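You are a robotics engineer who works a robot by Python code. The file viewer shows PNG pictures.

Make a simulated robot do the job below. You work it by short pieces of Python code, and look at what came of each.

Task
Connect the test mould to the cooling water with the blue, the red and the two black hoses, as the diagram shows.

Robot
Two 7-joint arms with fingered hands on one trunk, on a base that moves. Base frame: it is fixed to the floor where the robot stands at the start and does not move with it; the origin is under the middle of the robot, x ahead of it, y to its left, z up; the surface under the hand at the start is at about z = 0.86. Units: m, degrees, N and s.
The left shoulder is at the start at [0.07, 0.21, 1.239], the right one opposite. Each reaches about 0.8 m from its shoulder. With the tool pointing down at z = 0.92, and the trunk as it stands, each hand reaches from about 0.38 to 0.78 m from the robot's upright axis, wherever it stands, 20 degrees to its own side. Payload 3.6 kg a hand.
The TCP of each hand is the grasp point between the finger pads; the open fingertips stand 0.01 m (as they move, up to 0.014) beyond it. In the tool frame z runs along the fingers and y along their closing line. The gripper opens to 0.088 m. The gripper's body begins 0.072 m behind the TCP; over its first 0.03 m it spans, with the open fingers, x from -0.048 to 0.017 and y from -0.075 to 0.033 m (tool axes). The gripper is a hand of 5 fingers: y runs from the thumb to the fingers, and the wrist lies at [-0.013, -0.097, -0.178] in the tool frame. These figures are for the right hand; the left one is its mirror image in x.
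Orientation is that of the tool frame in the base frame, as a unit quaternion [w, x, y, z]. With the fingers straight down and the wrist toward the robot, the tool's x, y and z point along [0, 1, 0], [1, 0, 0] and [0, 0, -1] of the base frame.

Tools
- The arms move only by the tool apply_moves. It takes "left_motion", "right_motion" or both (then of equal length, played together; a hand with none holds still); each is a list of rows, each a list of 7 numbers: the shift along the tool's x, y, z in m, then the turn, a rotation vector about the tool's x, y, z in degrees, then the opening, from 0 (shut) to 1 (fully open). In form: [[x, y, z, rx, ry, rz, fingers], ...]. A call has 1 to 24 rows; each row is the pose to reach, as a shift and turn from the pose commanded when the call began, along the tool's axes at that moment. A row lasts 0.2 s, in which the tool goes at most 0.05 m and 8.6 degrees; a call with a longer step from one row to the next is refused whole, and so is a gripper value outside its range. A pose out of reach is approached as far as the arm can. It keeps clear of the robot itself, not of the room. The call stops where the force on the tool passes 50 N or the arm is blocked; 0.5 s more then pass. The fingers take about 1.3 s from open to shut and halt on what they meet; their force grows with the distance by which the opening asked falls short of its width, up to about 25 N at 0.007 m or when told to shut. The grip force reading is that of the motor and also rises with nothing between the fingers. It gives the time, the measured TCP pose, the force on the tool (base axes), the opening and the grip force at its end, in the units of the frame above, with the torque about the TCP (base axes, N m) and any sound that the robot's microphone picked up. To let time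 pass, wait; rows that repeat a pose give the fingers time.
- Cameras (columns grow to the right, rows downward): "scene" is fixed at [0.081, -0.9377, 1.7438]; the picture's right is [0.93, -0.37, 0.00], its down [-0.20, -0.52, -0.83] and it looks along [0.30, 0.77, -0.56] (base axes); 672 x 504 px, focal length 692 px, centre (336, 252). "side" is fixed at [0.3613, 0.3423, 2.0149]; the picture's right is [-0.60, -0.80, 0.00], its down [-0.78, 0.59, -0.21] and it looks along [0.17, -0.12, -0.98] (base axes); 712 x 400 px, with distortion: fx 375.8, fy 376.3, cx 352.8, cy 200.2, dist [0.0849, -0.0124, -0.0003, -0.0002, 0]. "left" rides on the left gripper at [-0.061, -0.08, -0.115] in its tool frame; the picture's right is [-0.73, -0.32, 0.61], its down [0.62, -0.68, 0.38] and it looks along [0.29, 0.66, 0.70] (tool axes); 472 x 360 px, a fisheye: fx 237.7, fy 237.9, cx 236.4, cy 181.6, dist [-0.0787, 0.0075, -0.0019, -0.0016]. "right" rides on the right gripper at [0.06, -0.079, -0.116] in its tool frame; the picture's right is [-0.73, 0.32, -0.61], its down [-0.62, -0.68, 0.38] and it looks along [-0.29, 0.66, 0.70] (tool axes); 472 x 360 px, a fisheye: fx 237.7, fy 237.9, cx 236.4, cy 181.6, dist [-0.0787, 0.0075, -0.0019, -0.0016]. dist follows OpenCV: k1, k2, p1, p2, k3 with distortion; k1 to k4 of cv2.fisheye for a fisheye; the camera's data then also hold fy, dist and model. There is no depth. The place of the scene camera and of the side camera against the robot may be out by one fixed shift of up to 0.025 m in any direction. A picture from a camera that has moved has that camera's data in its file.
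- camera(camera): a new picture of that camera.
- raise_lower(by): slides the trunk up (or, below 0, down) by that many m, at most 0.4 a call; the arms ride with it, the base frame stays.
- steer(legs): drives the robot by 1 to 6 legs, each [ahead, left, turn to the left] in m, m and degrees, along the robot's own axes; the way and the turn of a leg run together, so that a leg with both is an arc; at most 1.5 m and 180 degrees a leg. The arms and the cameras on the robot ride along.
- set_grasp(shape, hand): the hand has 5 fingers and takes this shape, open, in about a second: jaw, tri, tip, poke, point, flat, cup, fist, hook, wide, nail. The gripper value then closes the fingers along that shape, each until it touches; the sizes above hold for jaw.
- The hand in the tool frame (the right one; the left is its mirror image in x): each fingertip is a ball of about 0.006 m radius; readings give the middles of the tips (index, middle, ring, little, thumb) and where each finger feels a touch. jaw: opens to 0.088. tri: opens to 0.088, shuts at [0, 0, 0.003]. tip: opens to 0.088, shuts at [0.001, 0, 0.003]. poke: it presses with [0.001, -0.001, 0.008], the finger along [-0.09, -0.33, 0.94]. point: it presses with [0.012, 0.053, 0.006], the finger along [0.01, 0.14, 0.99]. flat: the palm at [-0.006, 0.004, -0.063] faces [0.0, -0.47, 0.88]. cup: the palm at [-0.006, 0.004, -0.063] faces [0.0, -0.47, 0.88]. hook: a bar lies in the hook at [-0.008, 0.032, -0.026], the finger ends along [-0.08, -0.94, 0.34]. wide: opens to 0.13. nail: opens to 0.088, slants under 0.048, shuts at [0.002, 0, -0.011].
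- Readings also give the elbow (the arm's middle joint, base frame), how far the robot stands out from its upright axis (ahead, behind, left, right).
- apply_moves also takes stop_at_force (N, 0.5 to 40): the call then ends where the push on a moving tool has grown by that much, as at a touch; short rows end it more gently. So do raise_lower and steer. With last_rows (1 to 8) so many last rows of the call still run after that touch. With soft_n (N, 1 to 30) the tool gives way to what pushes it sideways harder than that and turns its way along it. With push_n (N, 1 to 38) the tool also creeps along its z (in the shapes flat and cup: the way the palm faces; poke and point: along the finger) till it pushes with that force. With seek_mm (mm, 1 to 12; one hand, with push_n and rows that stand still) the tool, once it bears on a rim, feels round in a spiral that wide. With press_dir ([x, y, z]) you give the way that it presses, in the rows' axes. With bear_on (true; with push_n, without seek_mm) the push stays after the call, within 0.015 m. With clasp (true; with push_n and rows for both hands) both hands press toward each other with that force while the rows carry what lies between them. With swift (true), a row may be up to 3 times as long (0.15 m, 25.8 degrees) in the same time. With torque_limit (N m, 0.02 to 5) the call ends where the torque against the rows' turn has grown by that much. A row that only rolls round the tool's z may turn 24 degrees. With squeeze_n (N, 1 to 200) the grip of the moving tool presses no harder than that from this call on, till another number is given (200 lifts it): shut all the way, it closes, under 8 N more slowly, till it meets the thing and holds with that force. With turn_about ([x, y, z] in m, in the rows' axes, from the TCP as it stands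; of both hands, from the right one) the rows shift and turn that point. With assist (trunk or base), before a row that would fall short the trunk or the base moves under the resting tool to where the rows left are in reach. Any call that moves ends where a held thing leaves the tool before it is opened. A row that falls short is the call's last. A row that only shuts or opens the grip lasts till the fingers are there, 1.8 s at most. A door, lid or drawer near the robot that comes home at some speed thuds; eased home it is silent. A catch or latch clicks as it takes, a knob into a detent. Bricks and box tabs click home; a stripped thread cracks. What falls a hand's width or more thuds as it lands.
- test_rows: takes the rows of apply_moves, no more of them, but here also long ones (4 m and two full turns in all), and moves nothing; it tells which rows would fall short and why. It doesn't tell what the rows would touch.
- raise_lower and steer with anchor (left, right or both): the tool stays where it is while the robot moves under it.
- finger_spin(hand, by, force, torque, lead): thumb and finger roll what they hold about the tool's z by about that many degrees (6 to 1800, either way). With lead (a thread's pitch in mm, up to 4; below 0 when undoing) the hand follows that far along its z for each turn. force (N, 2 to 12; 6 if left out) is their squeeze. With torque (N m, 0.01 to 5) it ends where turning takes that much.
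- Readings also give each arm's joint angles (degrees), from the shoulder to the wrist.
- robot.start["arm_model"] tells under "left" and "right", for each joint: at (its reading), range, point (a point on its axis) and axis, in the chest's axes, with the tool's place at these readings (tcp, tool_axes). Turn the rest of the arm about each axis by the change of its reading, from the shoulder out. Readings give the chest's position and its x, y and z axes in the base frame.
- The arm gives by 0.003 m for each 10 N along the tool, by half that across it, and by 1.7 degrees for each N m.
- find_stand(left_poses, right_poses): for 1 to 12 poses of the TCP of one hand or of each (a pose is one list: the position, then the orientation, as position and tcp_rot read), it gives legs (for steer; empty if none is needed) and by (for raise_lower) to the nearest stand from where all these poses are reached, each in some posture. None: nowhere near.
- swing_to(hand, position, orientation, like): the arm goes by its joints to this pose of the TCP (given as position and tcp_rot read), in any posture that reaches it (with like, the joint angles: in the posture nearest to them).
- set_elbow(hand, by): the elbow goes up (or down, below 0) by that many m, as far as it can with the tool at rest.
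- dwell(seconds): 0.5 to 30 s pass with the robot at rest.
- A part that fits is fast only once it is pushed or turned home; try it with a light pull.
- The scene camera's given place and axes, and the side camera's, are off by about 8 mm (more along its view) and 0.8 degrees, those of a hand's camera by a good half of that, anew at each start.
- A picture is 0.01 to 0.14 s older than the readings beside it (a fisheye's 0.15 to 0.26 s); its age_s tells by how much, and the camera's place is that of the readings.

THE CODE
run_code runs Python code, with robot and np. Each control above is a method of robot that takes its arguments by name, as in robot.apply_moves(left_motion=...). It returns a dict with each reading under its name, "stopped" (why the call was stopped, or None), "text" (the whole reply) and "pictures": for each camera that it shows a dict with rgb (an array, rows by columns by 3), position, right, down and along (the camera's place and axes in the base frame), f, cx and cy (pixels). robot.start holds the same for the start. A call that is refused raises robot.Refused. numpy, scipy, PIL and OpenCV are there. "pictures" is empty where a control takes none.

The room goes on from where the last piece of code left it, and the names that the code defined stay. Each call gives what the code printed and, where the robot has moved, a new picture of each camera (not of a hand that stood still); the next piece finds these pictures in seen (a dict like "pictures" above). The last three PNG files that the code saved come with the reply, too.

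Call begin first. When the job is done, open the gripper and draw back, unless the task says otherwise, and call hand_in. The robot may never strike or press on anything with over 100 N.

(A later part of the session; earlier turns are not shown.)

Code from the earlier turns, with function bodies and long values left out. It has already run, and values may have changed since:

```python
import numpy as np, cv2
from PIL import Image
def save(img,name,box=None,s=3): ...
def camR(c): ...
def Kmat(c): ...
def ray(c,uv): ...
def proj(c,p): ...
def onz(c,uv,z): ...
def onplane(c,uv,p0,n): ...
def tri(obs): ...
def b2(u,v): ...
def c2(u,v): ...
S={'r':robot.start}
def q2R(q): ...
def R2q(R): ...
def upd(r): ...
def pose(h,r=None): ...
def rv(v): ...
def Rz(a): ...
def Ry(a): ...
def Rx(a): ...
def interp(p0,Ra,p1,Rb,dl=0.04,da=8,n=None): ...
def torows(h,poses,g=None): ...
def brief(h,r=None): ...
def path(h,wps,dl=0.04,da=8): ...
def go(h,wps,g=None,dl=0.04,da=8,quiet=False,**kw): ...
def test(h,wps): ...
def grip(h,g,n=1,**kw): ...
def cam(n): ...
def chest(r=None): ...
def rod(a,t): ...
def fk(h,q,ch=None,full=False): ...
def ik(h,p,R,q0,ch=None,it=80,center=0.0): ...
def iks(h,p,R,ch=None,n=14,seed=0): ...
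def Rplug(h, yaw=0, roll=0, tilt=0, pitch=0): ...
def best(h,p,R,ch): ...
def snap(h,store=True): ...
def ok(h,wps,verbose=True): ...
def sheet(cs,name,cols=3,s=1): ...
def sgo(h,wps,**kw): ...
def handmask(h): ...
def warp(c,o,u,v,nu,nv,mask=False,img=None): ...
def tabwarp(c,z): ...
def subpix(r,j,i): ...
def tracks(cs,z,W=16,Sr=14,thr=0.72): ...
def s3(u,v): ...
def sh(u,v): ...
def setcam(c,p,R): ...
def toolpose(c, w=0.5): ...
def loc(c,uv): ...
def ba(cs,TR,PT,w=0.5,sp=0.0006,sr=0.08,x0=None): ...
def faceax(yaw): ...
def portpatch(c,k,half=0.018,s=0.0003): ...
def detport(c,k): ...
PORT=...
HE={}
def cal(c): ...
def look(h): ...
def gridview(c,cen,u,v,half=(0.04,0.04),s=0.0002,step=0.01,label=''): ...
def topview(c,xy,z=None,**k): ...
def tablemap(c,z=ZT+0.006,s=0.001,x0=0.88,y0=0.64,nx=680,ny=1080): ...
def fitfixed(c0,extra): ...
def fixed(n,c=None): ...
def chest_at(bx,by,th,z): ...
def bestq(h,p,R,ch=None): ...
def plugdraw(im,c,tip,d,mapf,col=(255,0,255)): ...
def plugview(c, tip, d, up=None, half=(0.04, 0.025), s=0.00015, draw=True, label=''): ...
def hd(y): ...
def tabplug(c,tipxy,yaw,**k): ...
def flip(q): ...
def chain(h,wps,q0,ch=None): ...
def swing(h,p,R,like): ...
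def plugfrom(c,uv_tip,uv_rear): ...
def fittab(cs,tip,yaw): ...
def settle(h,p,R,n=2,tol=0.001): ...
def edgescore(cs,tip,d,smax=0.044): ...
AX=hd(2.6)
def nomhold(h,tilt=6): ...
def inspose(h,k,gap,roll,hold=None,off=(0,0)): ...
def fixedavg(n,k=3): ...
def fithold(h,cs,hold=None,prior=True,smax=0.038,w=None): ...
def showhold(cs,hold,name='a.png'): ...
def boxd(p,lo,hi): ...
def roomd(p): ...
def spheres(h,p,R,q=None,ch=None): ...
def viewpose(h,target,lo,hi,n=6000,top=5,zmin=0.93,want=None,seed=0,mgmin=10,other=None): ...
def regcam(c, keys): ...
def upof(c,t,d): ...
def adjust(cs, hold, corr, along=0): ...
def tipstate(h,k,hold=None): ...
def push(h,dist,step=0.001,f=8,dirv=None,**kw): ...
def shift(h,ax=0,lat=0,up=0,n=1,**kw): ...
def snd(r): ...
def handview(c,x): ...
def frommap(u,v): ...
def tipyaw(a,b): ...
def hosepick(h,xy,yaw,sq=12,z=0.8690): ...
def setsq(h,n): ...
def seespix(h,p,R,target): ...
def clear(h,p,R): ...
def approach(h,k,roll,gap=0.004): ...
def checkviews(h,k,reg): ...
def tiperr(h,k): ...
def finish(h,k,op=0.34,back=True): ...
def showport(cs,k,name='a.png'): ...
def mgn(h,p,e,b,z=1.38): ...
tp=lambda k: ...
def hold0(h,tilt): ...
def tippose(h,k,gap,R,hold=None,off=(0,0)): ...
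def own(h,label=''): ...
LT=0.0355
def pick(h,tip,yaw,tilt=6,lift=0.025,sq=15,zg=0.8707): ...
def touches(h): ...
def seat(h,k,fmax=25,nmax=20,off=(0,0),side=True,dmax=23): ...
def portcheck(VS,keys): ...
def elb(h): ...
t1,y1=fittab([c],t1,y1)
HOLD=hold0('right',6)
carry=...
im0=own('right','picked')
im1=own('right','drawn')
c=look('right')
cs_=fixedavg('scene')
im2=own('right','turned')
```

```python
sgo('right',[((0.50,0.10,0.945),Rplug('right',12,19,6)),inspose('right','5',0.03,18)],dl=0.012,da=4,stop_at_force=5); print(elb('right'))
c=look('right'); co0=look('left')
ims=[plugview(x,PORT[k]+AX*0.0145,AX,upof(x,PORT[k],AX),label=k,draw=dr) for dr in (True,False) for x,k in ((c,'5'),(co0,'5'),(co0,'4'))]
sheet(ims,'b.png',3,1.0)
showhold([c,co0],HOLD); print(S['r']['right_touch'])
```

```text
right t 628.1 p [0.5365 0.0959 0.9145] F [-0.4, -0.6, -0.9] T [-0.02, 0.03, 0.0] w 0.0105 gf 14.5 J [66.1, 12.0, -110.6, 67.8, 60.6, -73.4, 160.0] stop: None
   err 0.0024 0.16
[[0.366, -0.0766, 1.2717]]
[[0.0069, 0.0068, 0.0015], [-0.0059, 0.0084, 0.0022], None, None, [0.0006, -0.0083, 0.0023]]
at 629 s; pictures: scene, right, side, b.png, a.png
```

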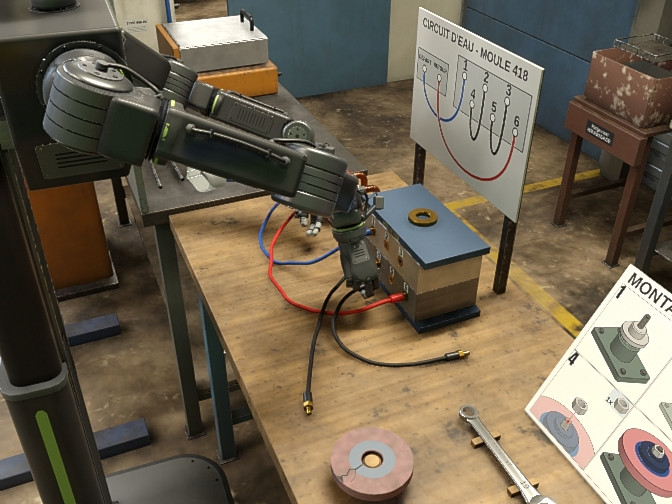

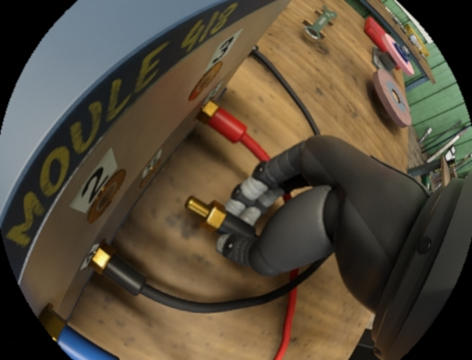

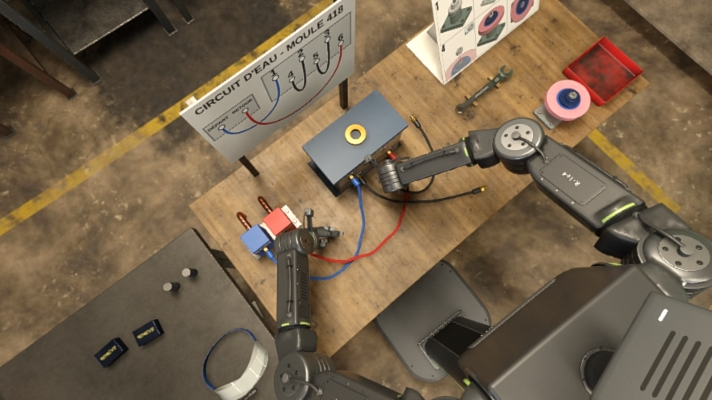

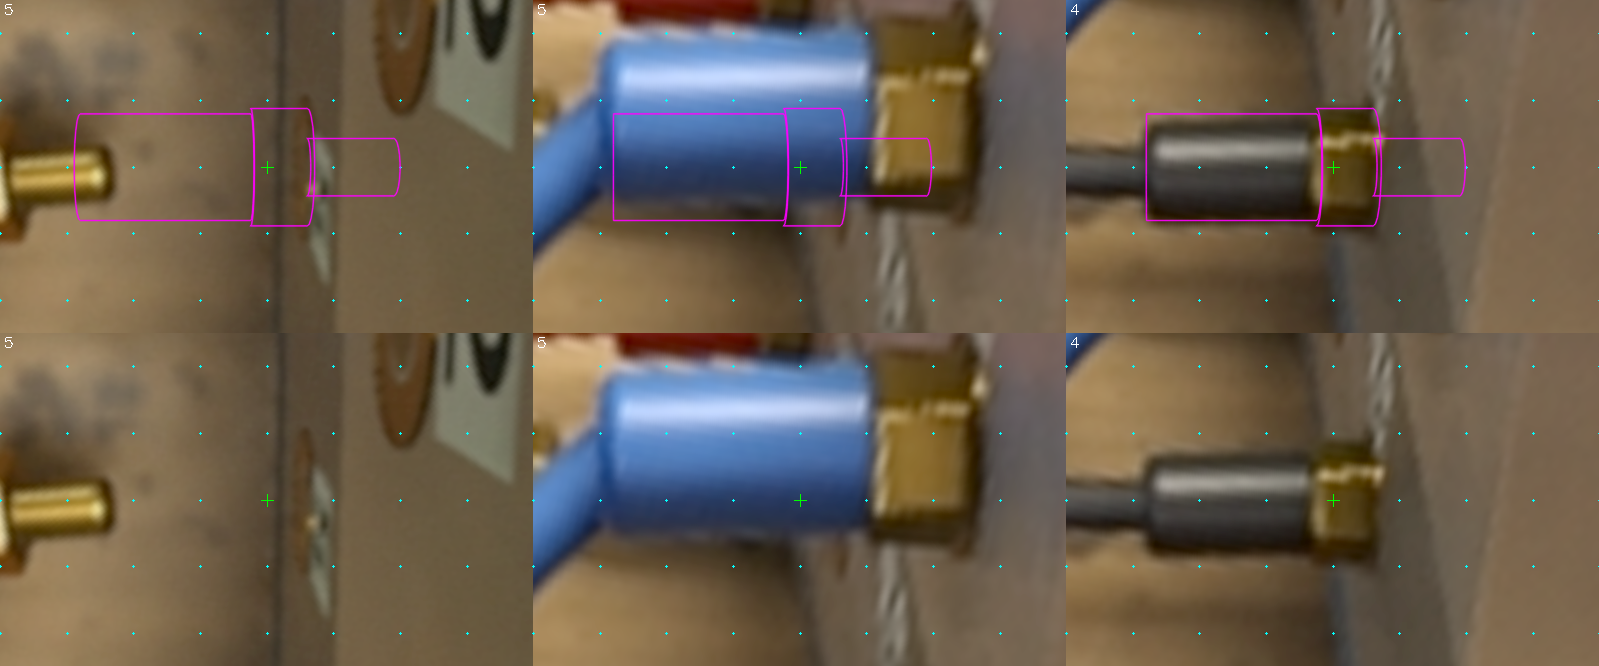

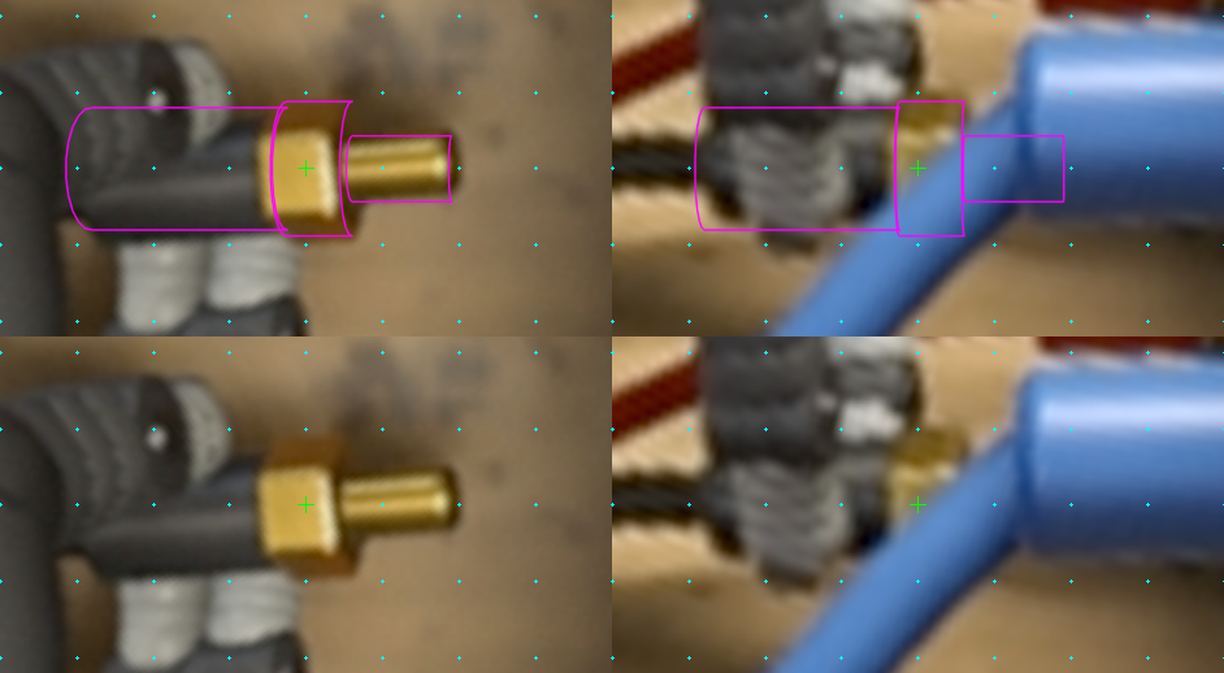

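```python
tgt=PORT['5']-AX*0.025; rs=np.random.RandomState(1); cand=[]
qL=np.array(S['r']['left_joint angles']); ch=chest()
for i in range(6000):
    p=np.array([0.40,0.27,0.91])+rs.rand(3)*[0.14,0.12,0.08]; e=(rs.uniform(-110,-20),rs.uniform(30,100),rs.uniform(-10,50)); R=Rplug('left',*e)
    cp=p+R@HE['left'][0]; dv=cp-tgt; el=np.degrees(np.arctan2(dv[2],dv[1]))
    if not(14<el<25) or not(0.47<cp[0]<0.575): continue
    uv,vis,dist,_=seespix('left',p,R,tgt); uv2,vis2,_,_=seespix('left',p,R,PORT['5'])
    if not(vis and vis2) or np.hypot(*(uv2-[236,181]))>200: continue
    cl=clear('left',p,R)
    if cl[0]<0.012 or cl[1]<0.04: continue
    cand.append((dist,p,e,el,cp,uv,cl))
cand.sort(key=lambda x:x[0]); print(len(cand))
for d_,p,e,el,cp,uv,cl in cand[:12]:
    q,er,mg=ik('left',p,Rplug('left',*e),qL,ch,60,0.3)
    print(d_,p.round(3),np.round(e),round(el),cp.round(3),uv,cl,round(mg),round(er,4),q.round(),fk('left',q,ch,True)[2][3].round(2))
```

```text
315
0.287 [0.44  0.271 0.948] [-60.  87.  38.] 25 [0.537 0.359 1.033] [408. 121.] (np.float64(0.039), np.float64(0.127)) 22 0.0 [ 46.  38. -85.  66. 125. -59.  66.] [0.28 0.55 1.23]
0.295 [0.464 0.278 0.934] [-63.  90.  46.] 20 [0.556 0.378 1.012] [403. 157.] (np.float64(0.014), np.float64(0.134)) 18 0.0 [ 44.  34. -82.  55. 129. -63.  64.] [0.28 0.53 1.21]
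0.3 [0.443 0.272 0.931] [-38.  95.  28.] 16 [0.528 0.386 0.996] [405. 155.] (np.float64(0.018), np.float64(0.136)) 20 0.0 [ 36.  36. -74.  60. 128. -61.  67.] [0.25 0.54 1.2 ]
0.3 [0.432 0.271 0.928] [-44.  84.  33.] 21 [0.507 0.374 1.02 ] [415. 156.] (np.float64(0.021), np.float64(0.142)) 31 0.0 [ 33.  42. -71.  75. 111. -50.  78.] [0.23 0.56 1.2 ]
0.3 [0.468 0.292 0.919] [-53.  70.  37.] 25 [0.533 0.371 1.037] [416. 176.] (np.float64(0.019), np.float64(0.153)) 32 0.0 [ 38.  40. -74.  71. 103. -49.  74.] [0.26 0.56 1.21]
0.301 [0.437 0.27  0.929] [-49.  91.  40.] 18 [0.517 0.382 1.003] [410. 158.] (np.float64(0.018), np.float64(0.138)) 25 0.0 [ 34.  39. -71.  67. 122. -56.  72.] [0.24 0.55 1.2 ]
0.304 [0.446 0.271 0.937] [-33.  93.  24.] 19 [0.525 0.386 1.009] [399. 159.] (np.float64(0.025), np.float64(0.132)) 24 0.0 [ 35.  39. -71.  66. 124. -57.  72.] [0.25 0.55 1.2 ]
0.304 [0.428 0.277 0.948] [-28.  92.  11.] 21 [0.521 0.38  1.022] [410. 127.] (np.float64(0.037), np.float64(0.136)) 22 0.0 [ 40.  41. -79.  68. 127. -59.  68.] [0.26 0.56 1.21]
0.306 [0.497 0.271 0.928] [-38.  85.  38.] 20 [0.553 0.388 1.016] [368. 216.] (np.float64(0.019), np.float64(0.127)) 31 0.0 [ 33.  35. -64.  64. 112. -50.  81.] [0.25 0.54 1.19]
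0.306 [0.437 0.273 0.931] [-28.  83.  21.] 22 [0.506 0.378 1.024] [410. 171.] (np.float64(0.025), np.float64(0.139)) 33 0.0 [ 31.  43. -69.  78. 108. -48.  85.] [0.23 0.57 1.2 ]
0.307 [0.453 0.289 0.963] [-25.  94.   2.] 23 [0.557 0.383 1.032] [396. 119.] (np.float64(0.032), np.float64(0.131)) 12 0.0 [ 49.  36. -89.  56. 137. -69.  59.] [0.29 0.54 1.23]
0.308 [0.486 0.315 0.912] [-75.  62.  46.] 25 [0.547 0.38  1.041] [418. 153.] (np.float64(0.014), np.float64(0.169)) 28 0.0 [ 43.  37. -76.  60. 109. -53.  51.] [0.27 0.54 1.22]
at 629 s; pictures: none, as the robot has not moved
```

```python
p=np.array([0.468,0.295,0.93]); R=Rplug('left',-50,80,37)
cp=p+R@HE['left'][0]; dv=cp-tgt; print(cp,np.degrees(np.arctan2(dv[2],dv[1])),seespix('left',p,R,tgt),clear('left',p,R),p+R@np.array([0.013,-0.097,-0.178]))
sgo('left',[(p,R)],dl=0.01,da=4,stop_at_force=3); print(elb('left'))
c=look('right'); co0=look('left')
ims=[plugview(x,PORT[k]+AX*0.0145,AX,upof(x,PORT[k],AX),label=k,draw=dr) for dr in (True,False) for x,k in ((co0,'1'),(co0,'5'),(co0,'4'))]
sheet(ims,'b.png',3,1.0)
showhold([c,co0],HOLD); print(S['r']['right_touch'])
```

```text
[0.5417 0.3909 1.0294] 21.956423852461235 (array([404., 179.]), np.True_, np.float64(0.314), array([ 0.1 , -0.92, -0.37])) (np.float64(0.025), np.float64(0.149)) [0.4809 0.4592 1.0489]
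left t 631.8 p [0.4678 0.293  0.9316] F [-0.9, 0.6, -0.1] T [0.0, 0.03, 0.0] w 0.0316 gf 0.0 J [28.0, 35.9, -52.4, 67.8, 98.1, -62.6, 75.5] stop: None
   err 0.0026 0.27
[[0.2273, 0.5453, 1.182]]
[[0.0075, 0.0065, 0.0018], [-0.0077, 0.0082, 0.0022], None, None, [0.0006, -0.009, 0.0021]]
at 633 s; pictures: scene, left, side, b.png, a.png
```

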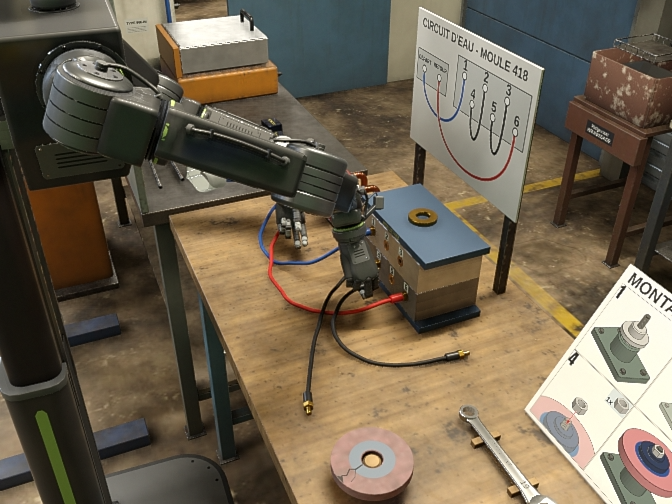

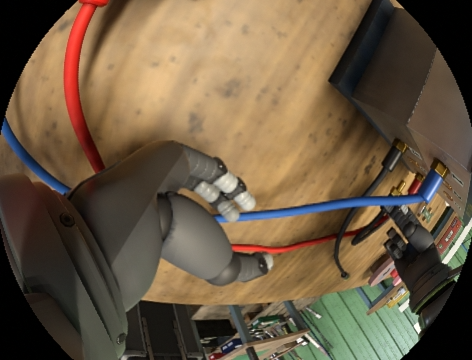

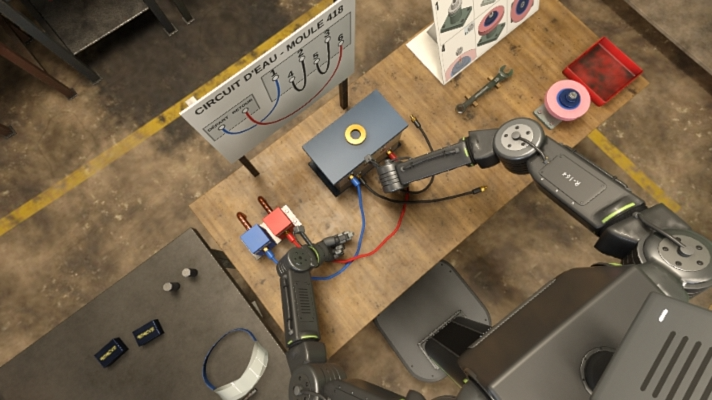

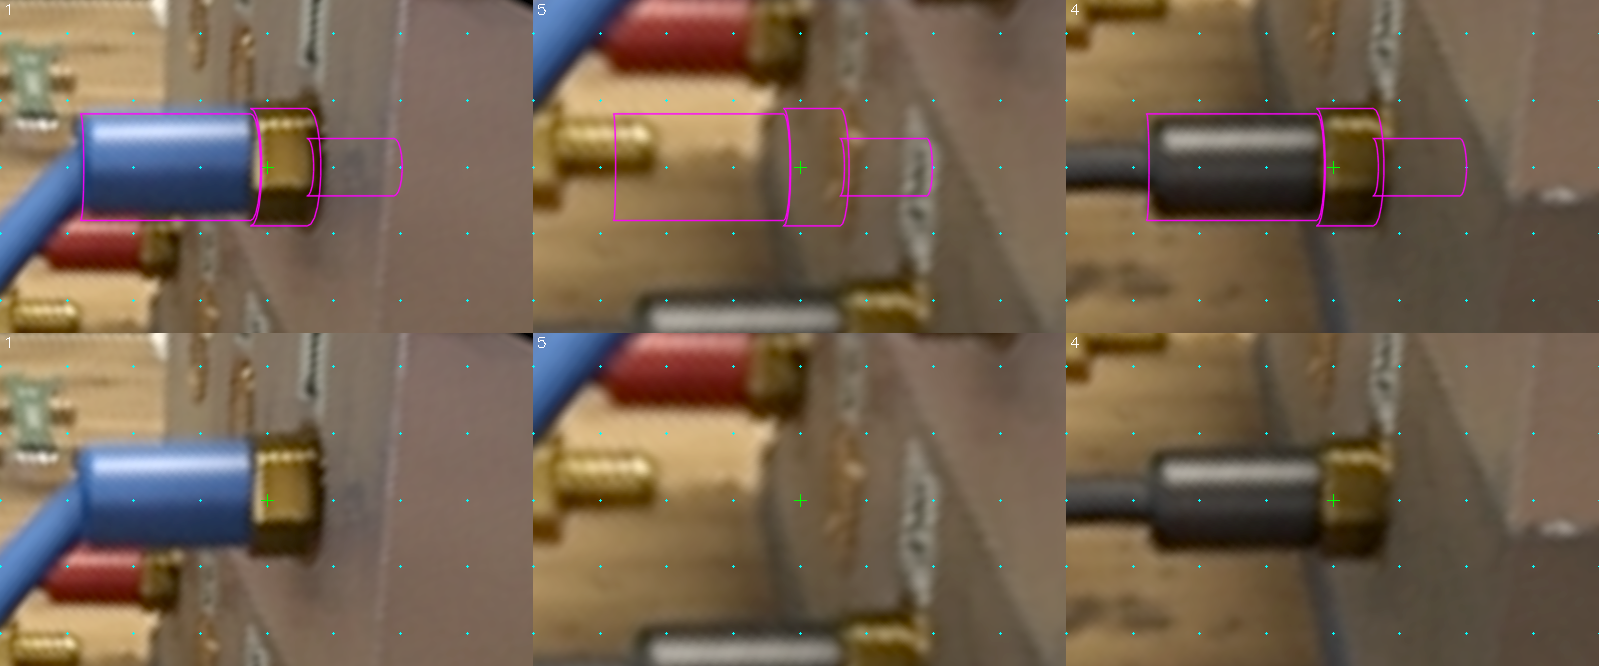

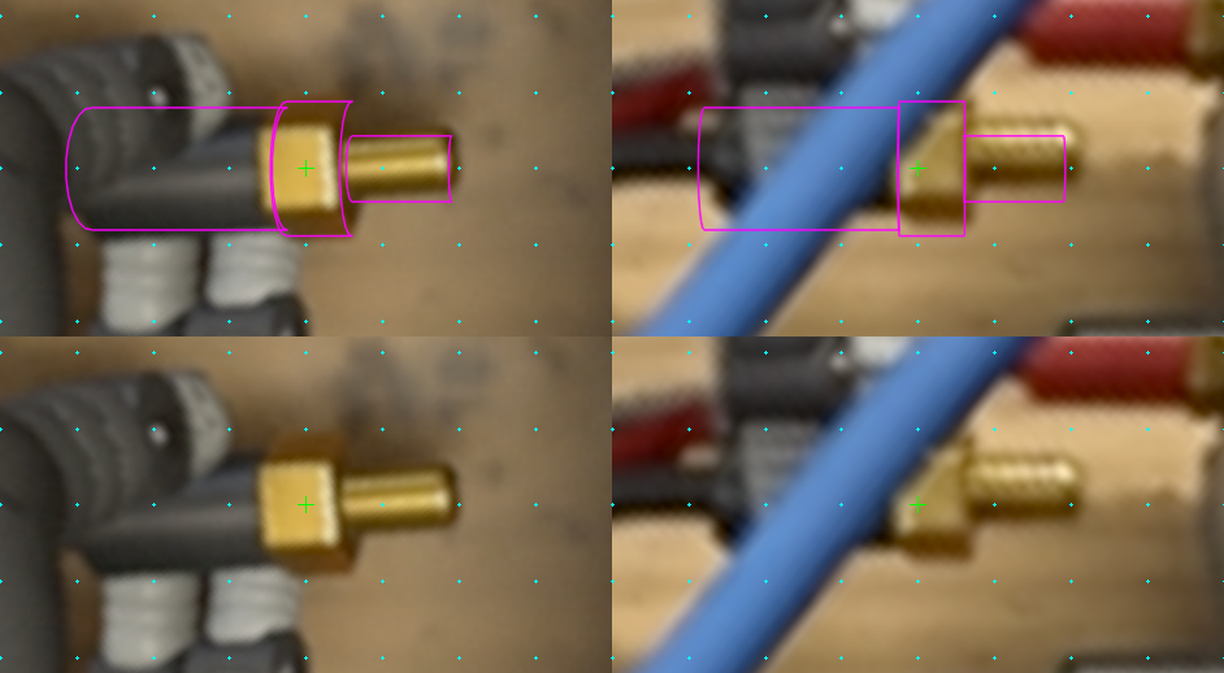

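```python
HOLD=adjust([c,co0],HOLD,[(0.8,-1.1),(1.4,1.1)],0.5)
p,R=inspose('right','5',0.012,18); p2,R2=inspose('right','5',-0.017,18)
print(p2,'cam',p2+R2@HE['right'][0],clear('right',p2,R2), ok('right',[(p,R),(p2,R2)]))
sgo('right',[(p,R)],dl=0.006,da=3,stop_at_force=4)
c=look('right'); co0=look('left'); showhold([c,co0],HOLD); print(S['r']['right_touch']); tipstate('right','5')
```

```text
hold (array([ 0.035 , -0.0028,  0.0041]), array([ 0.9941, -0.0479,  0.0975])) | world tip [0.5716 0.1011 0.9148] yaw 5.8 pitch 1.9
[0.5812 0.1004 0.9129] cam [0.6322 0.1354 1.0516] (np.float64(-0.015), np.float64(0.157)) True
right t 634.0 p [0.5523 0.098  0.9148] F [0.2, 0.0, -0.6] T [-0.02, -0.02, -0.01] w 0.0103 gf 15.3 J [66.0, 8.4, -109.9, 59.1, 65.7, -73.5, 156.1] stop: None
   err 0.0022 0.25
[[0.0074, 0.0075, 0.0016], [-0.0084, 0.0074, 0.0017], None, None, [0.001, -0.0078, 0.0022]]
depth -11.9 lat -1.2 up 1.7 F [ 0.01  0.11 -0.19] w 0.0104 stop: None sound: None
at 635 s; pictures: scene, right, side, a.png
```

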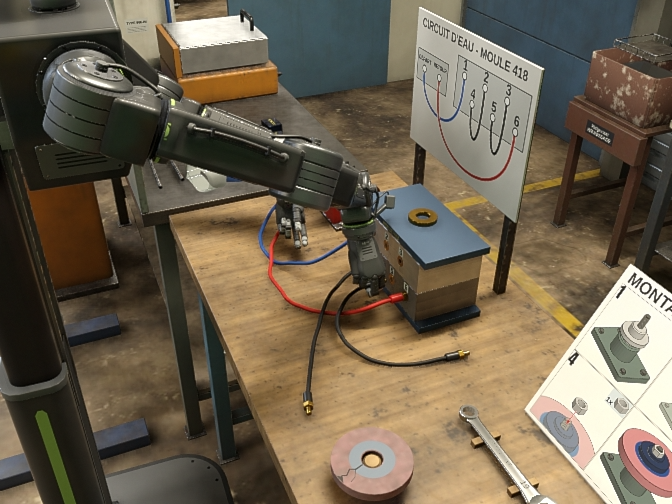

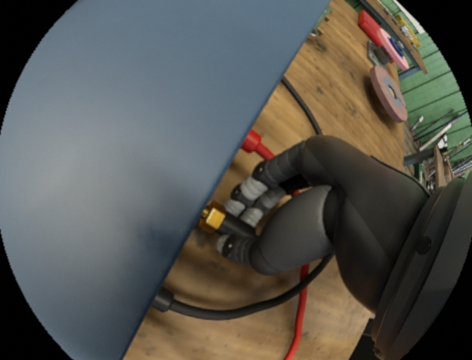

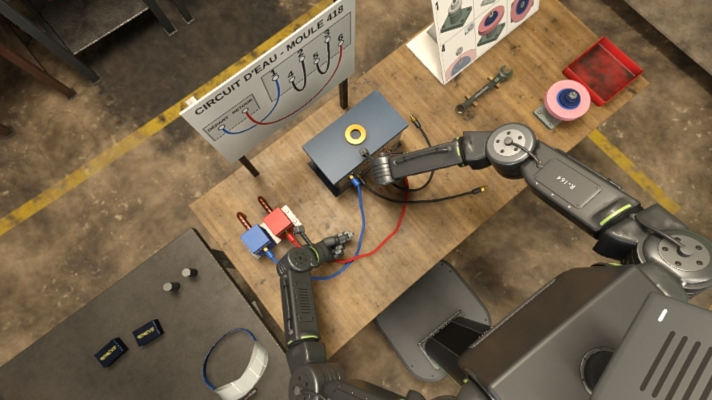

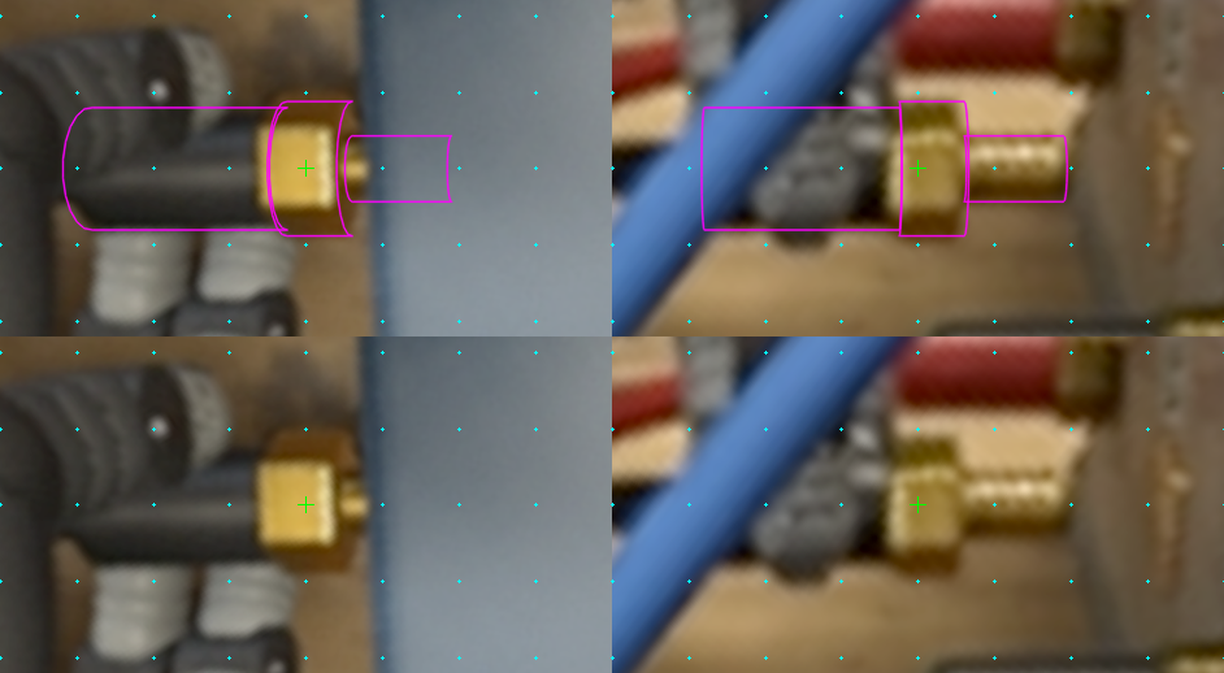

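```python
cS=fixed('side'); cC=fixedavg('scene')
def tri2(a,b):
    A=np.zeros((3,3)); bb=np.zeros(3)
    for o,d in (a,b):
        M=np.eye(3)-np.outer(d,d); A+=M; bb+=M@o
    return np.linalg.solve(A,bb)
print(tri2(ray(cS,np.array([355.3,133.3])),ray(cC,np.array([423,215.5]))))
im=Image.fromarray(cC['rgb']).crop((340,170,470,270)).resize((1040,800),Image.LANCZOS); im.save('a.png')
im=Image.fromarray(cS['rgb']).crop((320,105,420,195)).resize((900,810),Image.LANCZOS); im.save('b.png')
```

```text
[0.6696 0.1197 1.0377]
at 635 s; pictures: a.png, b.png
```

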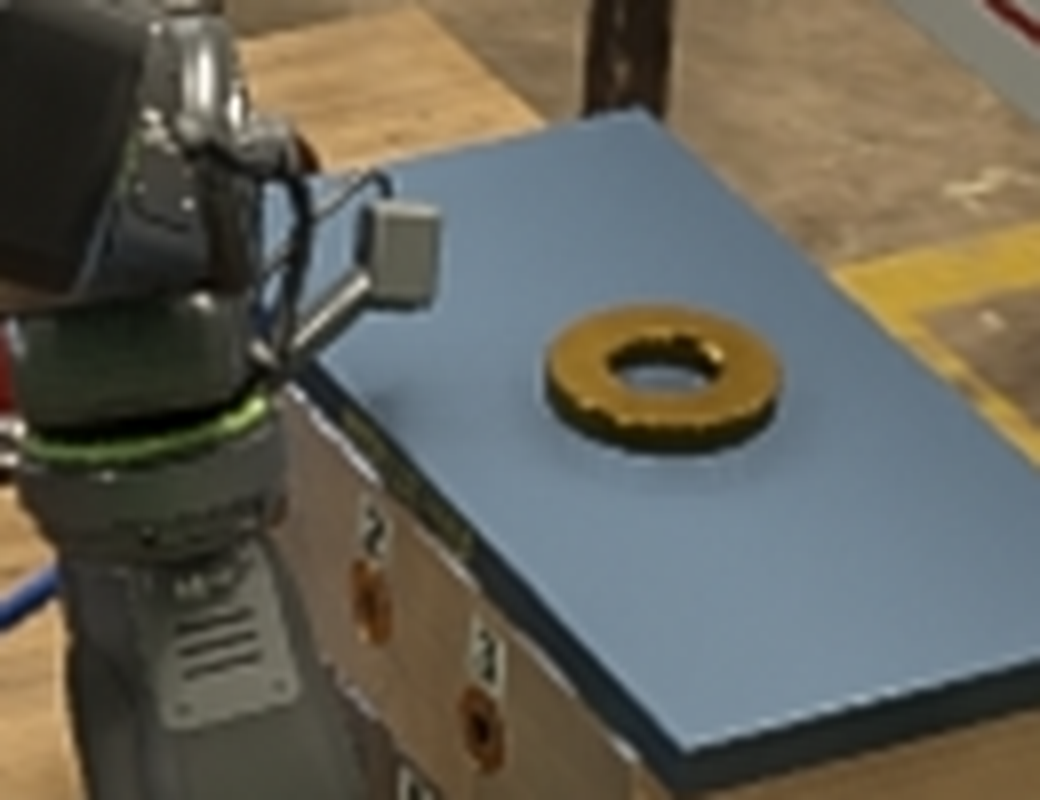

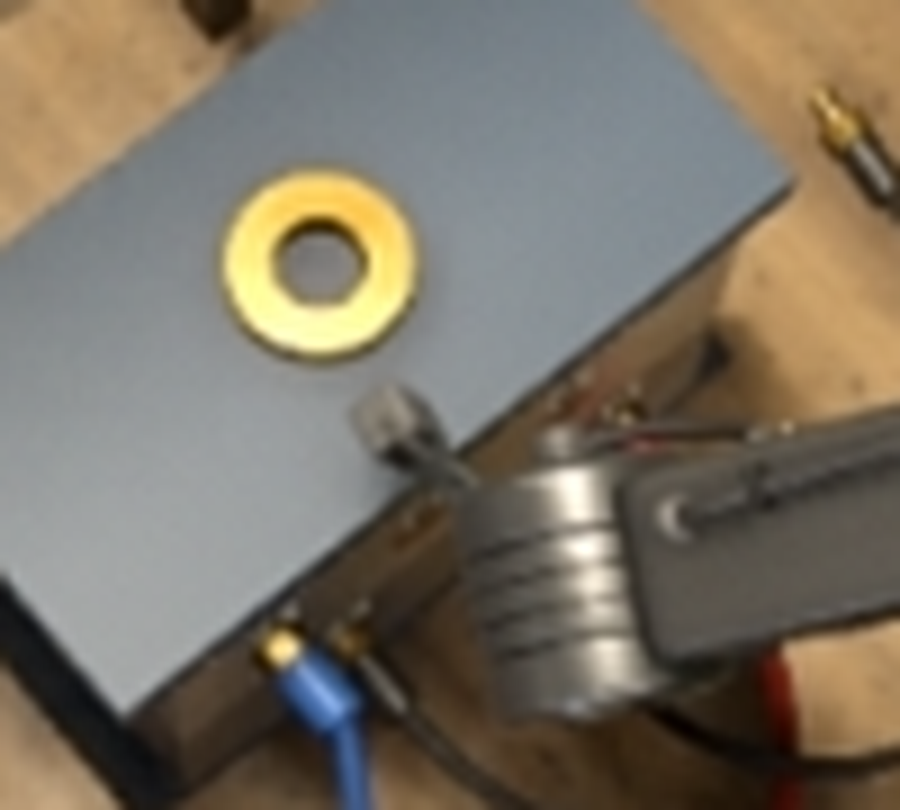

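```python
HOLD=adjust([c,co0],HOLD,[(0.2,0.2),(-0.2,-0.2)],-0.5)
p,R=inspose('right','5',0.007,19); go('right',[(p,R)],quiet=True); tipstate('right','5')
p,R=inspose('right','5',0.004,19); go('right',[(p,R)],quiet=True); tipstate('right','5')
res=seat('right','5'); print(res)
```

```text
hold (array([ 0.0345, -0.0028,  0.0043]), array([ 0.9941, -0.0479,  0.0975])) | world tip [0.5877 0.1012 0.9135] yaw 2.6 pitch -0.1
depth -7.1 lat 1.6 up -1.6 F [-0.3 -0.7 -0.6] w 0.0104 stop: None sound: None
depth -4.5 lat -0.9 up 0.0 F [-0.6  0.3 -1. ] w 0.0104 stop: None sound: None
[-2.1 -0.8  0.3] [0.3, -1.0, -0.7] 0.0104 [ 7.7  7.2  1.7 -7.7  7.8  1.   1.1 -8.3  1.9]
[-1.2 -0.   0.2] [0.1, 0.1, -0.6] 0.0104 [ 7.5  7.4  1.9 -7.8  7.3  1.6  0.5 -8.6  2. ]
[1.  0.6 0. ] [0.2, -1.0, -1.0] 0.0104 [ 7.8  7.6  2.1 -8.2  8.1  2.   0.1 -7.9  2.1]
[ 1.4 -0.4 -0.7] [-1.6, -0.3, -0.4] 0.0105 [ 7.4  7.   2.  -8.1  8.7  2.   0.  -7.9  2.1]
[3.6 1.1 0.7] [-2.6, 0.3, -0.5] 0.0114 [ 6.8  6.8  2.1 -8.   7.3  2.2  0.  -8.1  1.8]
[ 4.7 -1.7  1.3] [-5.1, -0.3, -1.2] 0.0114 [ 6.5  7.   1.7 -7.7  7.7  1.9 -0.4 -7.8  0.8]
[ 9.4 -0.6 -0.5] [-4.2, -0.5, -1.5] 0.011 [ 6.4  7.2  1.7 -7.8  7.7  1.9  0.1 -8.2  1.4]
[ 8.6 -0.4 -0.1] [-8.3, -1.2, -1.0] 0.0109 [ 6.7  7.5  2.3 -7.5  8.4  2.2 -0.1 -8.1  1. ]
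[10.   0.3 -1.4] [-12.1, -2.1, -1.8] 0.0109 [ 6.8  7.   2.6 -7.8  7.8  2.1  0.5 -7.4  1.1]
[12.2  0.3 -0.2] [-14.5, -2.7, -1.3] 0.0112 [ 6.2  7.2  2.  -8.9  7.8  2.5 -1.  -8.1  1.3]
[17.1 -0.3 -0.8] [-12.5, -2.1, -2.3] 0.0111 [ 6.1  6.7  2.  -7.7  7.2  1.6 -0.7 -8.3  1.9]
   SOUND ['heard: snap']
True
at 644 s; pictures: scene, right, side, c.png
```

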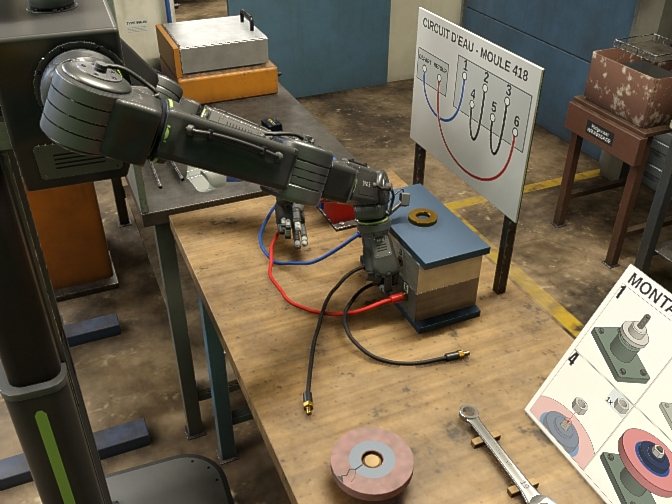

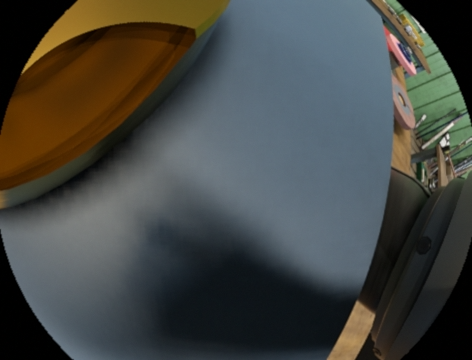

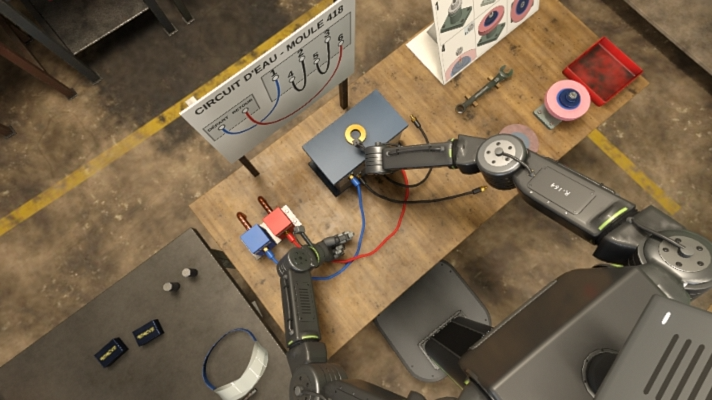

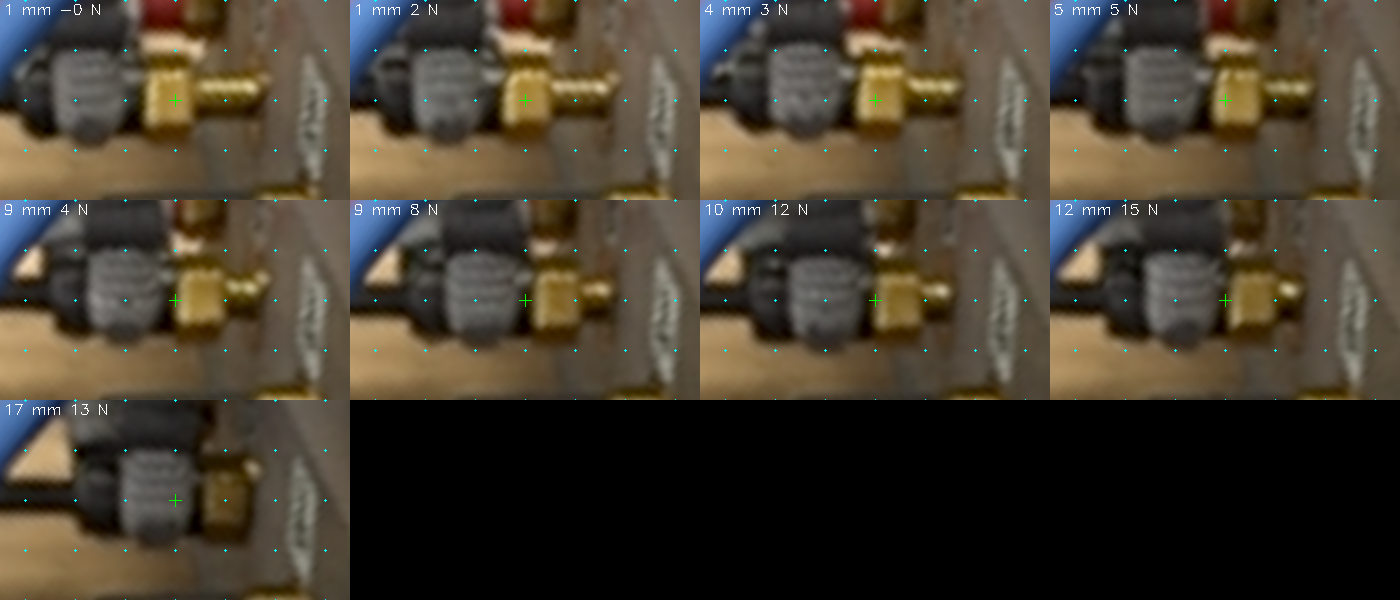

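```python
finish('right','5',op=0.28)
brief('right')
m=tablemap(fixed('side')); save(m,'a.png',None,1.2)
```

```text
depth 12.1 lat 1.3 up 0.1 F [ 6.1  1.8 -3.5] w 0.0107 stop: None sound: None
pull held: True
right t 651.0 p [0.5773 0.1004 0.914 ] F [0.1, 0.5, 0.5] T [0.02, -0.02, 0.0] w 0.0242 gf 0.0 J [64.8, 5.0, -107.0, 48.9, 66.9, -71.8, 149.0] stop: None
right t 653.9 p [0.5233 0.0875 0.9812] F [-0.8, -0.7, 0.6] T [-0.02, 0.02, -0.02] w 0.0242 gf 0.0 J [78.6, 17.1, -115.8, 82.6, 72.1, -76.0, 166.7] stop: None
at 654 s; pictures: scene, right, side, a.png
```

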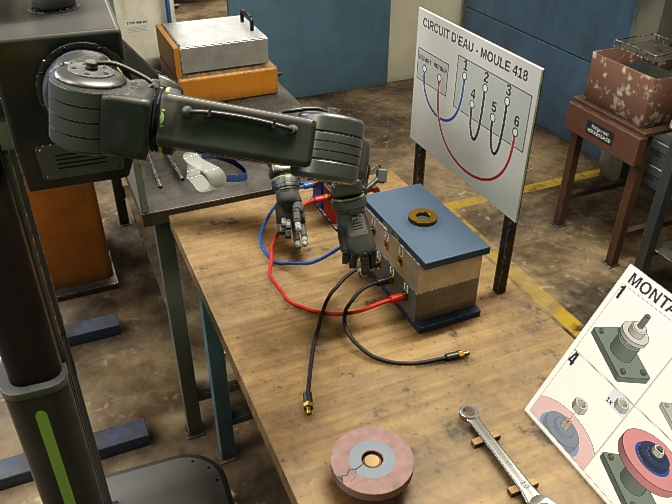

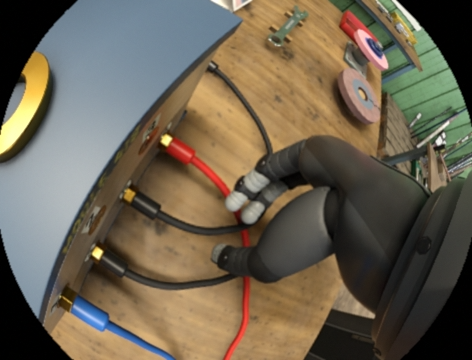

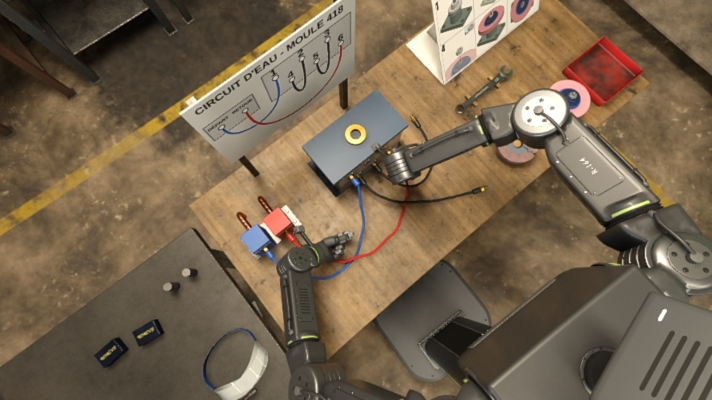

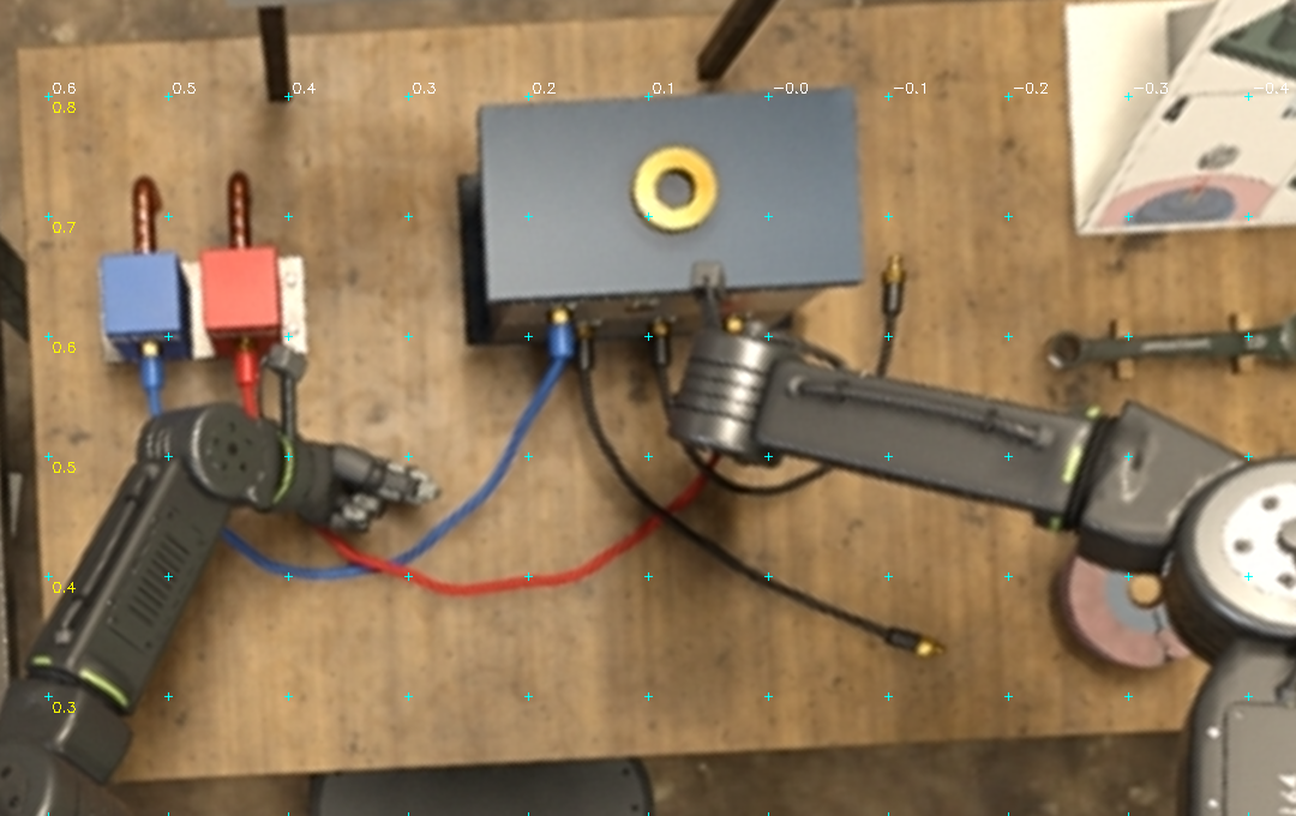

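```python
tA,yA=tipyaw((895/1.2,254/1.2),(892/1.2,315/1.2)); tB,yB=tipyaw((944/1.2,651/1.2),(888/1.2,635/1.2)); print(tA,yA,tB,yB)
gA=tA-hd(yA)*LT; gB=tB-hd(yB)*LT; gA[2]=gB[2]=0.8707
for b in [(0,0,0),(0,-0.1,0),(0.02,-0.2,0),(0.05,-0.25,0),(0.05,-0.3,0),(0.05,-0.3,10),(0.05,-0.35,15),(0.08,-0.35,0),(0.05,-0.2,15),(0.05,-0.1,20)]:
    print(b,'A',[mgn('left',gA,(yA,0,6),b,z) for z in (1.38,1.3)],'A roll12',mgn('left',gA,(yA,12,6),b),'B',mgn('left',gB,(yB,0,6),b),
      'p3',[mgn('left',PORT['3']-AX*g,(2.6,35,6),b) for g in (0.065,0.02)],'p2',[mgn('left',PORT['2']-AX*g,(2.6,18,6),b) for g in (0.065,0.02)])
r=S['r']; print({k:v for k,v in r.items() if 'base' in k or 'stand' in k or 'out' in k})
```

```text
[ 0.6683 -0.1058  0.8688] -2.815556684211165 [ 0.3375 -0.1467  0.8688] -105.94539590092268
(0, 0, 0) A [-99, -99] A roll12 -99 B 15 p3 [23, 22] p2 [14, 13]
(0, -0.1, 0) A [-99, -99] A roll12 -99 B 19 p3 [24, 24] p2 [15, 15]
(0.02, -0.2, 0) A [-99, -99] A roll12 -99 B 26 p3 [25, 25] p2 [16, 17]
(0.05, -0.25, 0) A [-99, 5] A roll12 16 B 28 p3 [25, 25] p2 [16, 18]
(0.05, -0.3, 0) A [11, 6] A roll12 18 B 28 p3 [26, 26] p2 [19, 20]
(0.05, -0.3, 10) A [-99, 5] A roll12 -99 B 32 p3 [26, 25] p2 [19, 20]
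(0.05, -0.35, 15) A [-99, 8] A roll12 -99 B 36 p3 [25, 23] p2 [22, 22]
(0.08, -0.35, 0) A [11, 8] A roll12 19 B 27 p3 [28, 27] p2 [21, 22]
(0.05, -0.2, 15) A [-99, -99] A roll12 -99 B 28 p3 [24, 24] p2 [17, 17]
(0.05, -0.1, 20) A [-99, -99] A roll12 -99 B 21 p3 [23, 21] p2 [15, 14]
{"right joints allow a turn about the tool's z of": [20.0, -140.0], 'stands out': [0.572, 0.267, 0.449, 0.35]}
at 654 s; pictures: none, as the robot has not moved
```

```python
sgo('left',[((0.475,0.30,0.97),Rplug('left',-52,72,33)),((0.50,0.30,1.03),Rplug('left',-60,45,18))],dl=0.015,da=6); print(elb('left'))
gA=tA-hd(yA)*0.035; gA[2]=0.8707
wps=[((0.47,0.04,1.02),Rplug('right',50,20,6)),((0.50,-0.08,1.02),Rplug('right',115,3,3)),((0.58,-0.11,0.98),Rplug('right',160,0,0)),(gA+[0,0,0.04],Rplug('right',yA+180,0,0))]
drag=[(gA,Rplug('right',yA+180,0,0)),(gA+[0,0,0.015],Rplug('right',yA+180,0,0)),((0.58,-0.15,0.885),Rplug('right',148,0,0)),((0.505,-0.178,0.885),Rplug('right',115,0,0)),((0.505,-0.178,0.871),Rplug('right',115,0,0))]
chain('right',[pose('right')]+wps+drag,S['r']['right_joint angles'],chest())
print(ok('right',wps+drag),[clear('right',np.array(p),R) for p,R in wps+drag])
```

```text
left t 656.1 p [0.5018 0.3009 1.0313] F [-0.3, 0.0, -1.4] T [0.0, 0.0, 0.03] w 0.0316 gf 0.0 J [53.8, 43.8, -72.5, 92.5, 74.5, -70.4, 85.9] stop: None
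   err 0.0024 0.40
[[0.2894, 0.5726, 1.266]]
0 [0.5235 0.0875 0.9814] 4 [  84.   14. -125.   82.   79.  -70.  168.] [ 0.39 -0.09  1.35]
1 [0.47 0.04 1.02] 11 [  89.   36. -124.  111.   56.  -64.  132.] [ 0.36 -0.2   1.38]
2 [ 0.5  -0.08  1.02] 20 [  76.   64. -111.  107.   51.  -30.   40.] [ 0.24 -0.3   1.35]
3 [ 0.58 -0.11  0.98] 31 [ 61.  46. -87.  58. 123. -50. -80.] [ 0.3  -0.24  1.29]
4 [ 0.6334 -0.1041  0.9107] -99 [  59.   15.  -80.    2.  126.  -73. -118.] [ 0.36 -0.09  1.25]
5 [ 0.6334 -0.1041  0.8707] -99 [  55.   22.  -79.   17.  125.  -66. -113.] [ 0.34 -0.13  1.23]
6 [ 0.6334 -0.1041  0.8857] -99 [  57.   15.  -78.    2.  125.  -71. -119.] [ 0.35 -0.09  1.24]
7 [ 0.58  -0.15   0.885] -99 [ 48.  33. -71.  28. 123. -50. -93.] [ 0.3  -0.18  1.23]
8 [ 0.505 -0.178  0.885] 45 [ 50.  58. -99.  75.  80.  -7.  -4.] [ 0.23 -0.29  1.28]
9 [ 0.505 -0.178  0.871] 49 [ 48.  56. -98.  72.  90.  -6. -15.] [ 0.23 -0.28  1.27]
NOT OK: right hand would fall short: row 7, 8, 9, 10 (row 7: the arm is stretched; short by 0.047 m and 9.0 degrees; another posture of the arm reaches the last pose; with assist the robot looks for a place from which the rows are in reach)
False [(np.float64(0.074), np.float64(0.155)), (np.float64(0.06), np.float64(0.324)), (np.float64(0.039), np.float64(0.35)), (np.float64(-0.017), np.float64(0.362)), (np.float64(-0.017), np.float64(0.371)), (np.float64(-0.017), np.float64(0.367)), (np.float64(-0.001), np.float64(0.403)), (np.float64(-0.001), np.float64(0.415)), (np.float64(-0.015), np.float64(0.416))]
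at 656 s; pictures: scene, left, side
```

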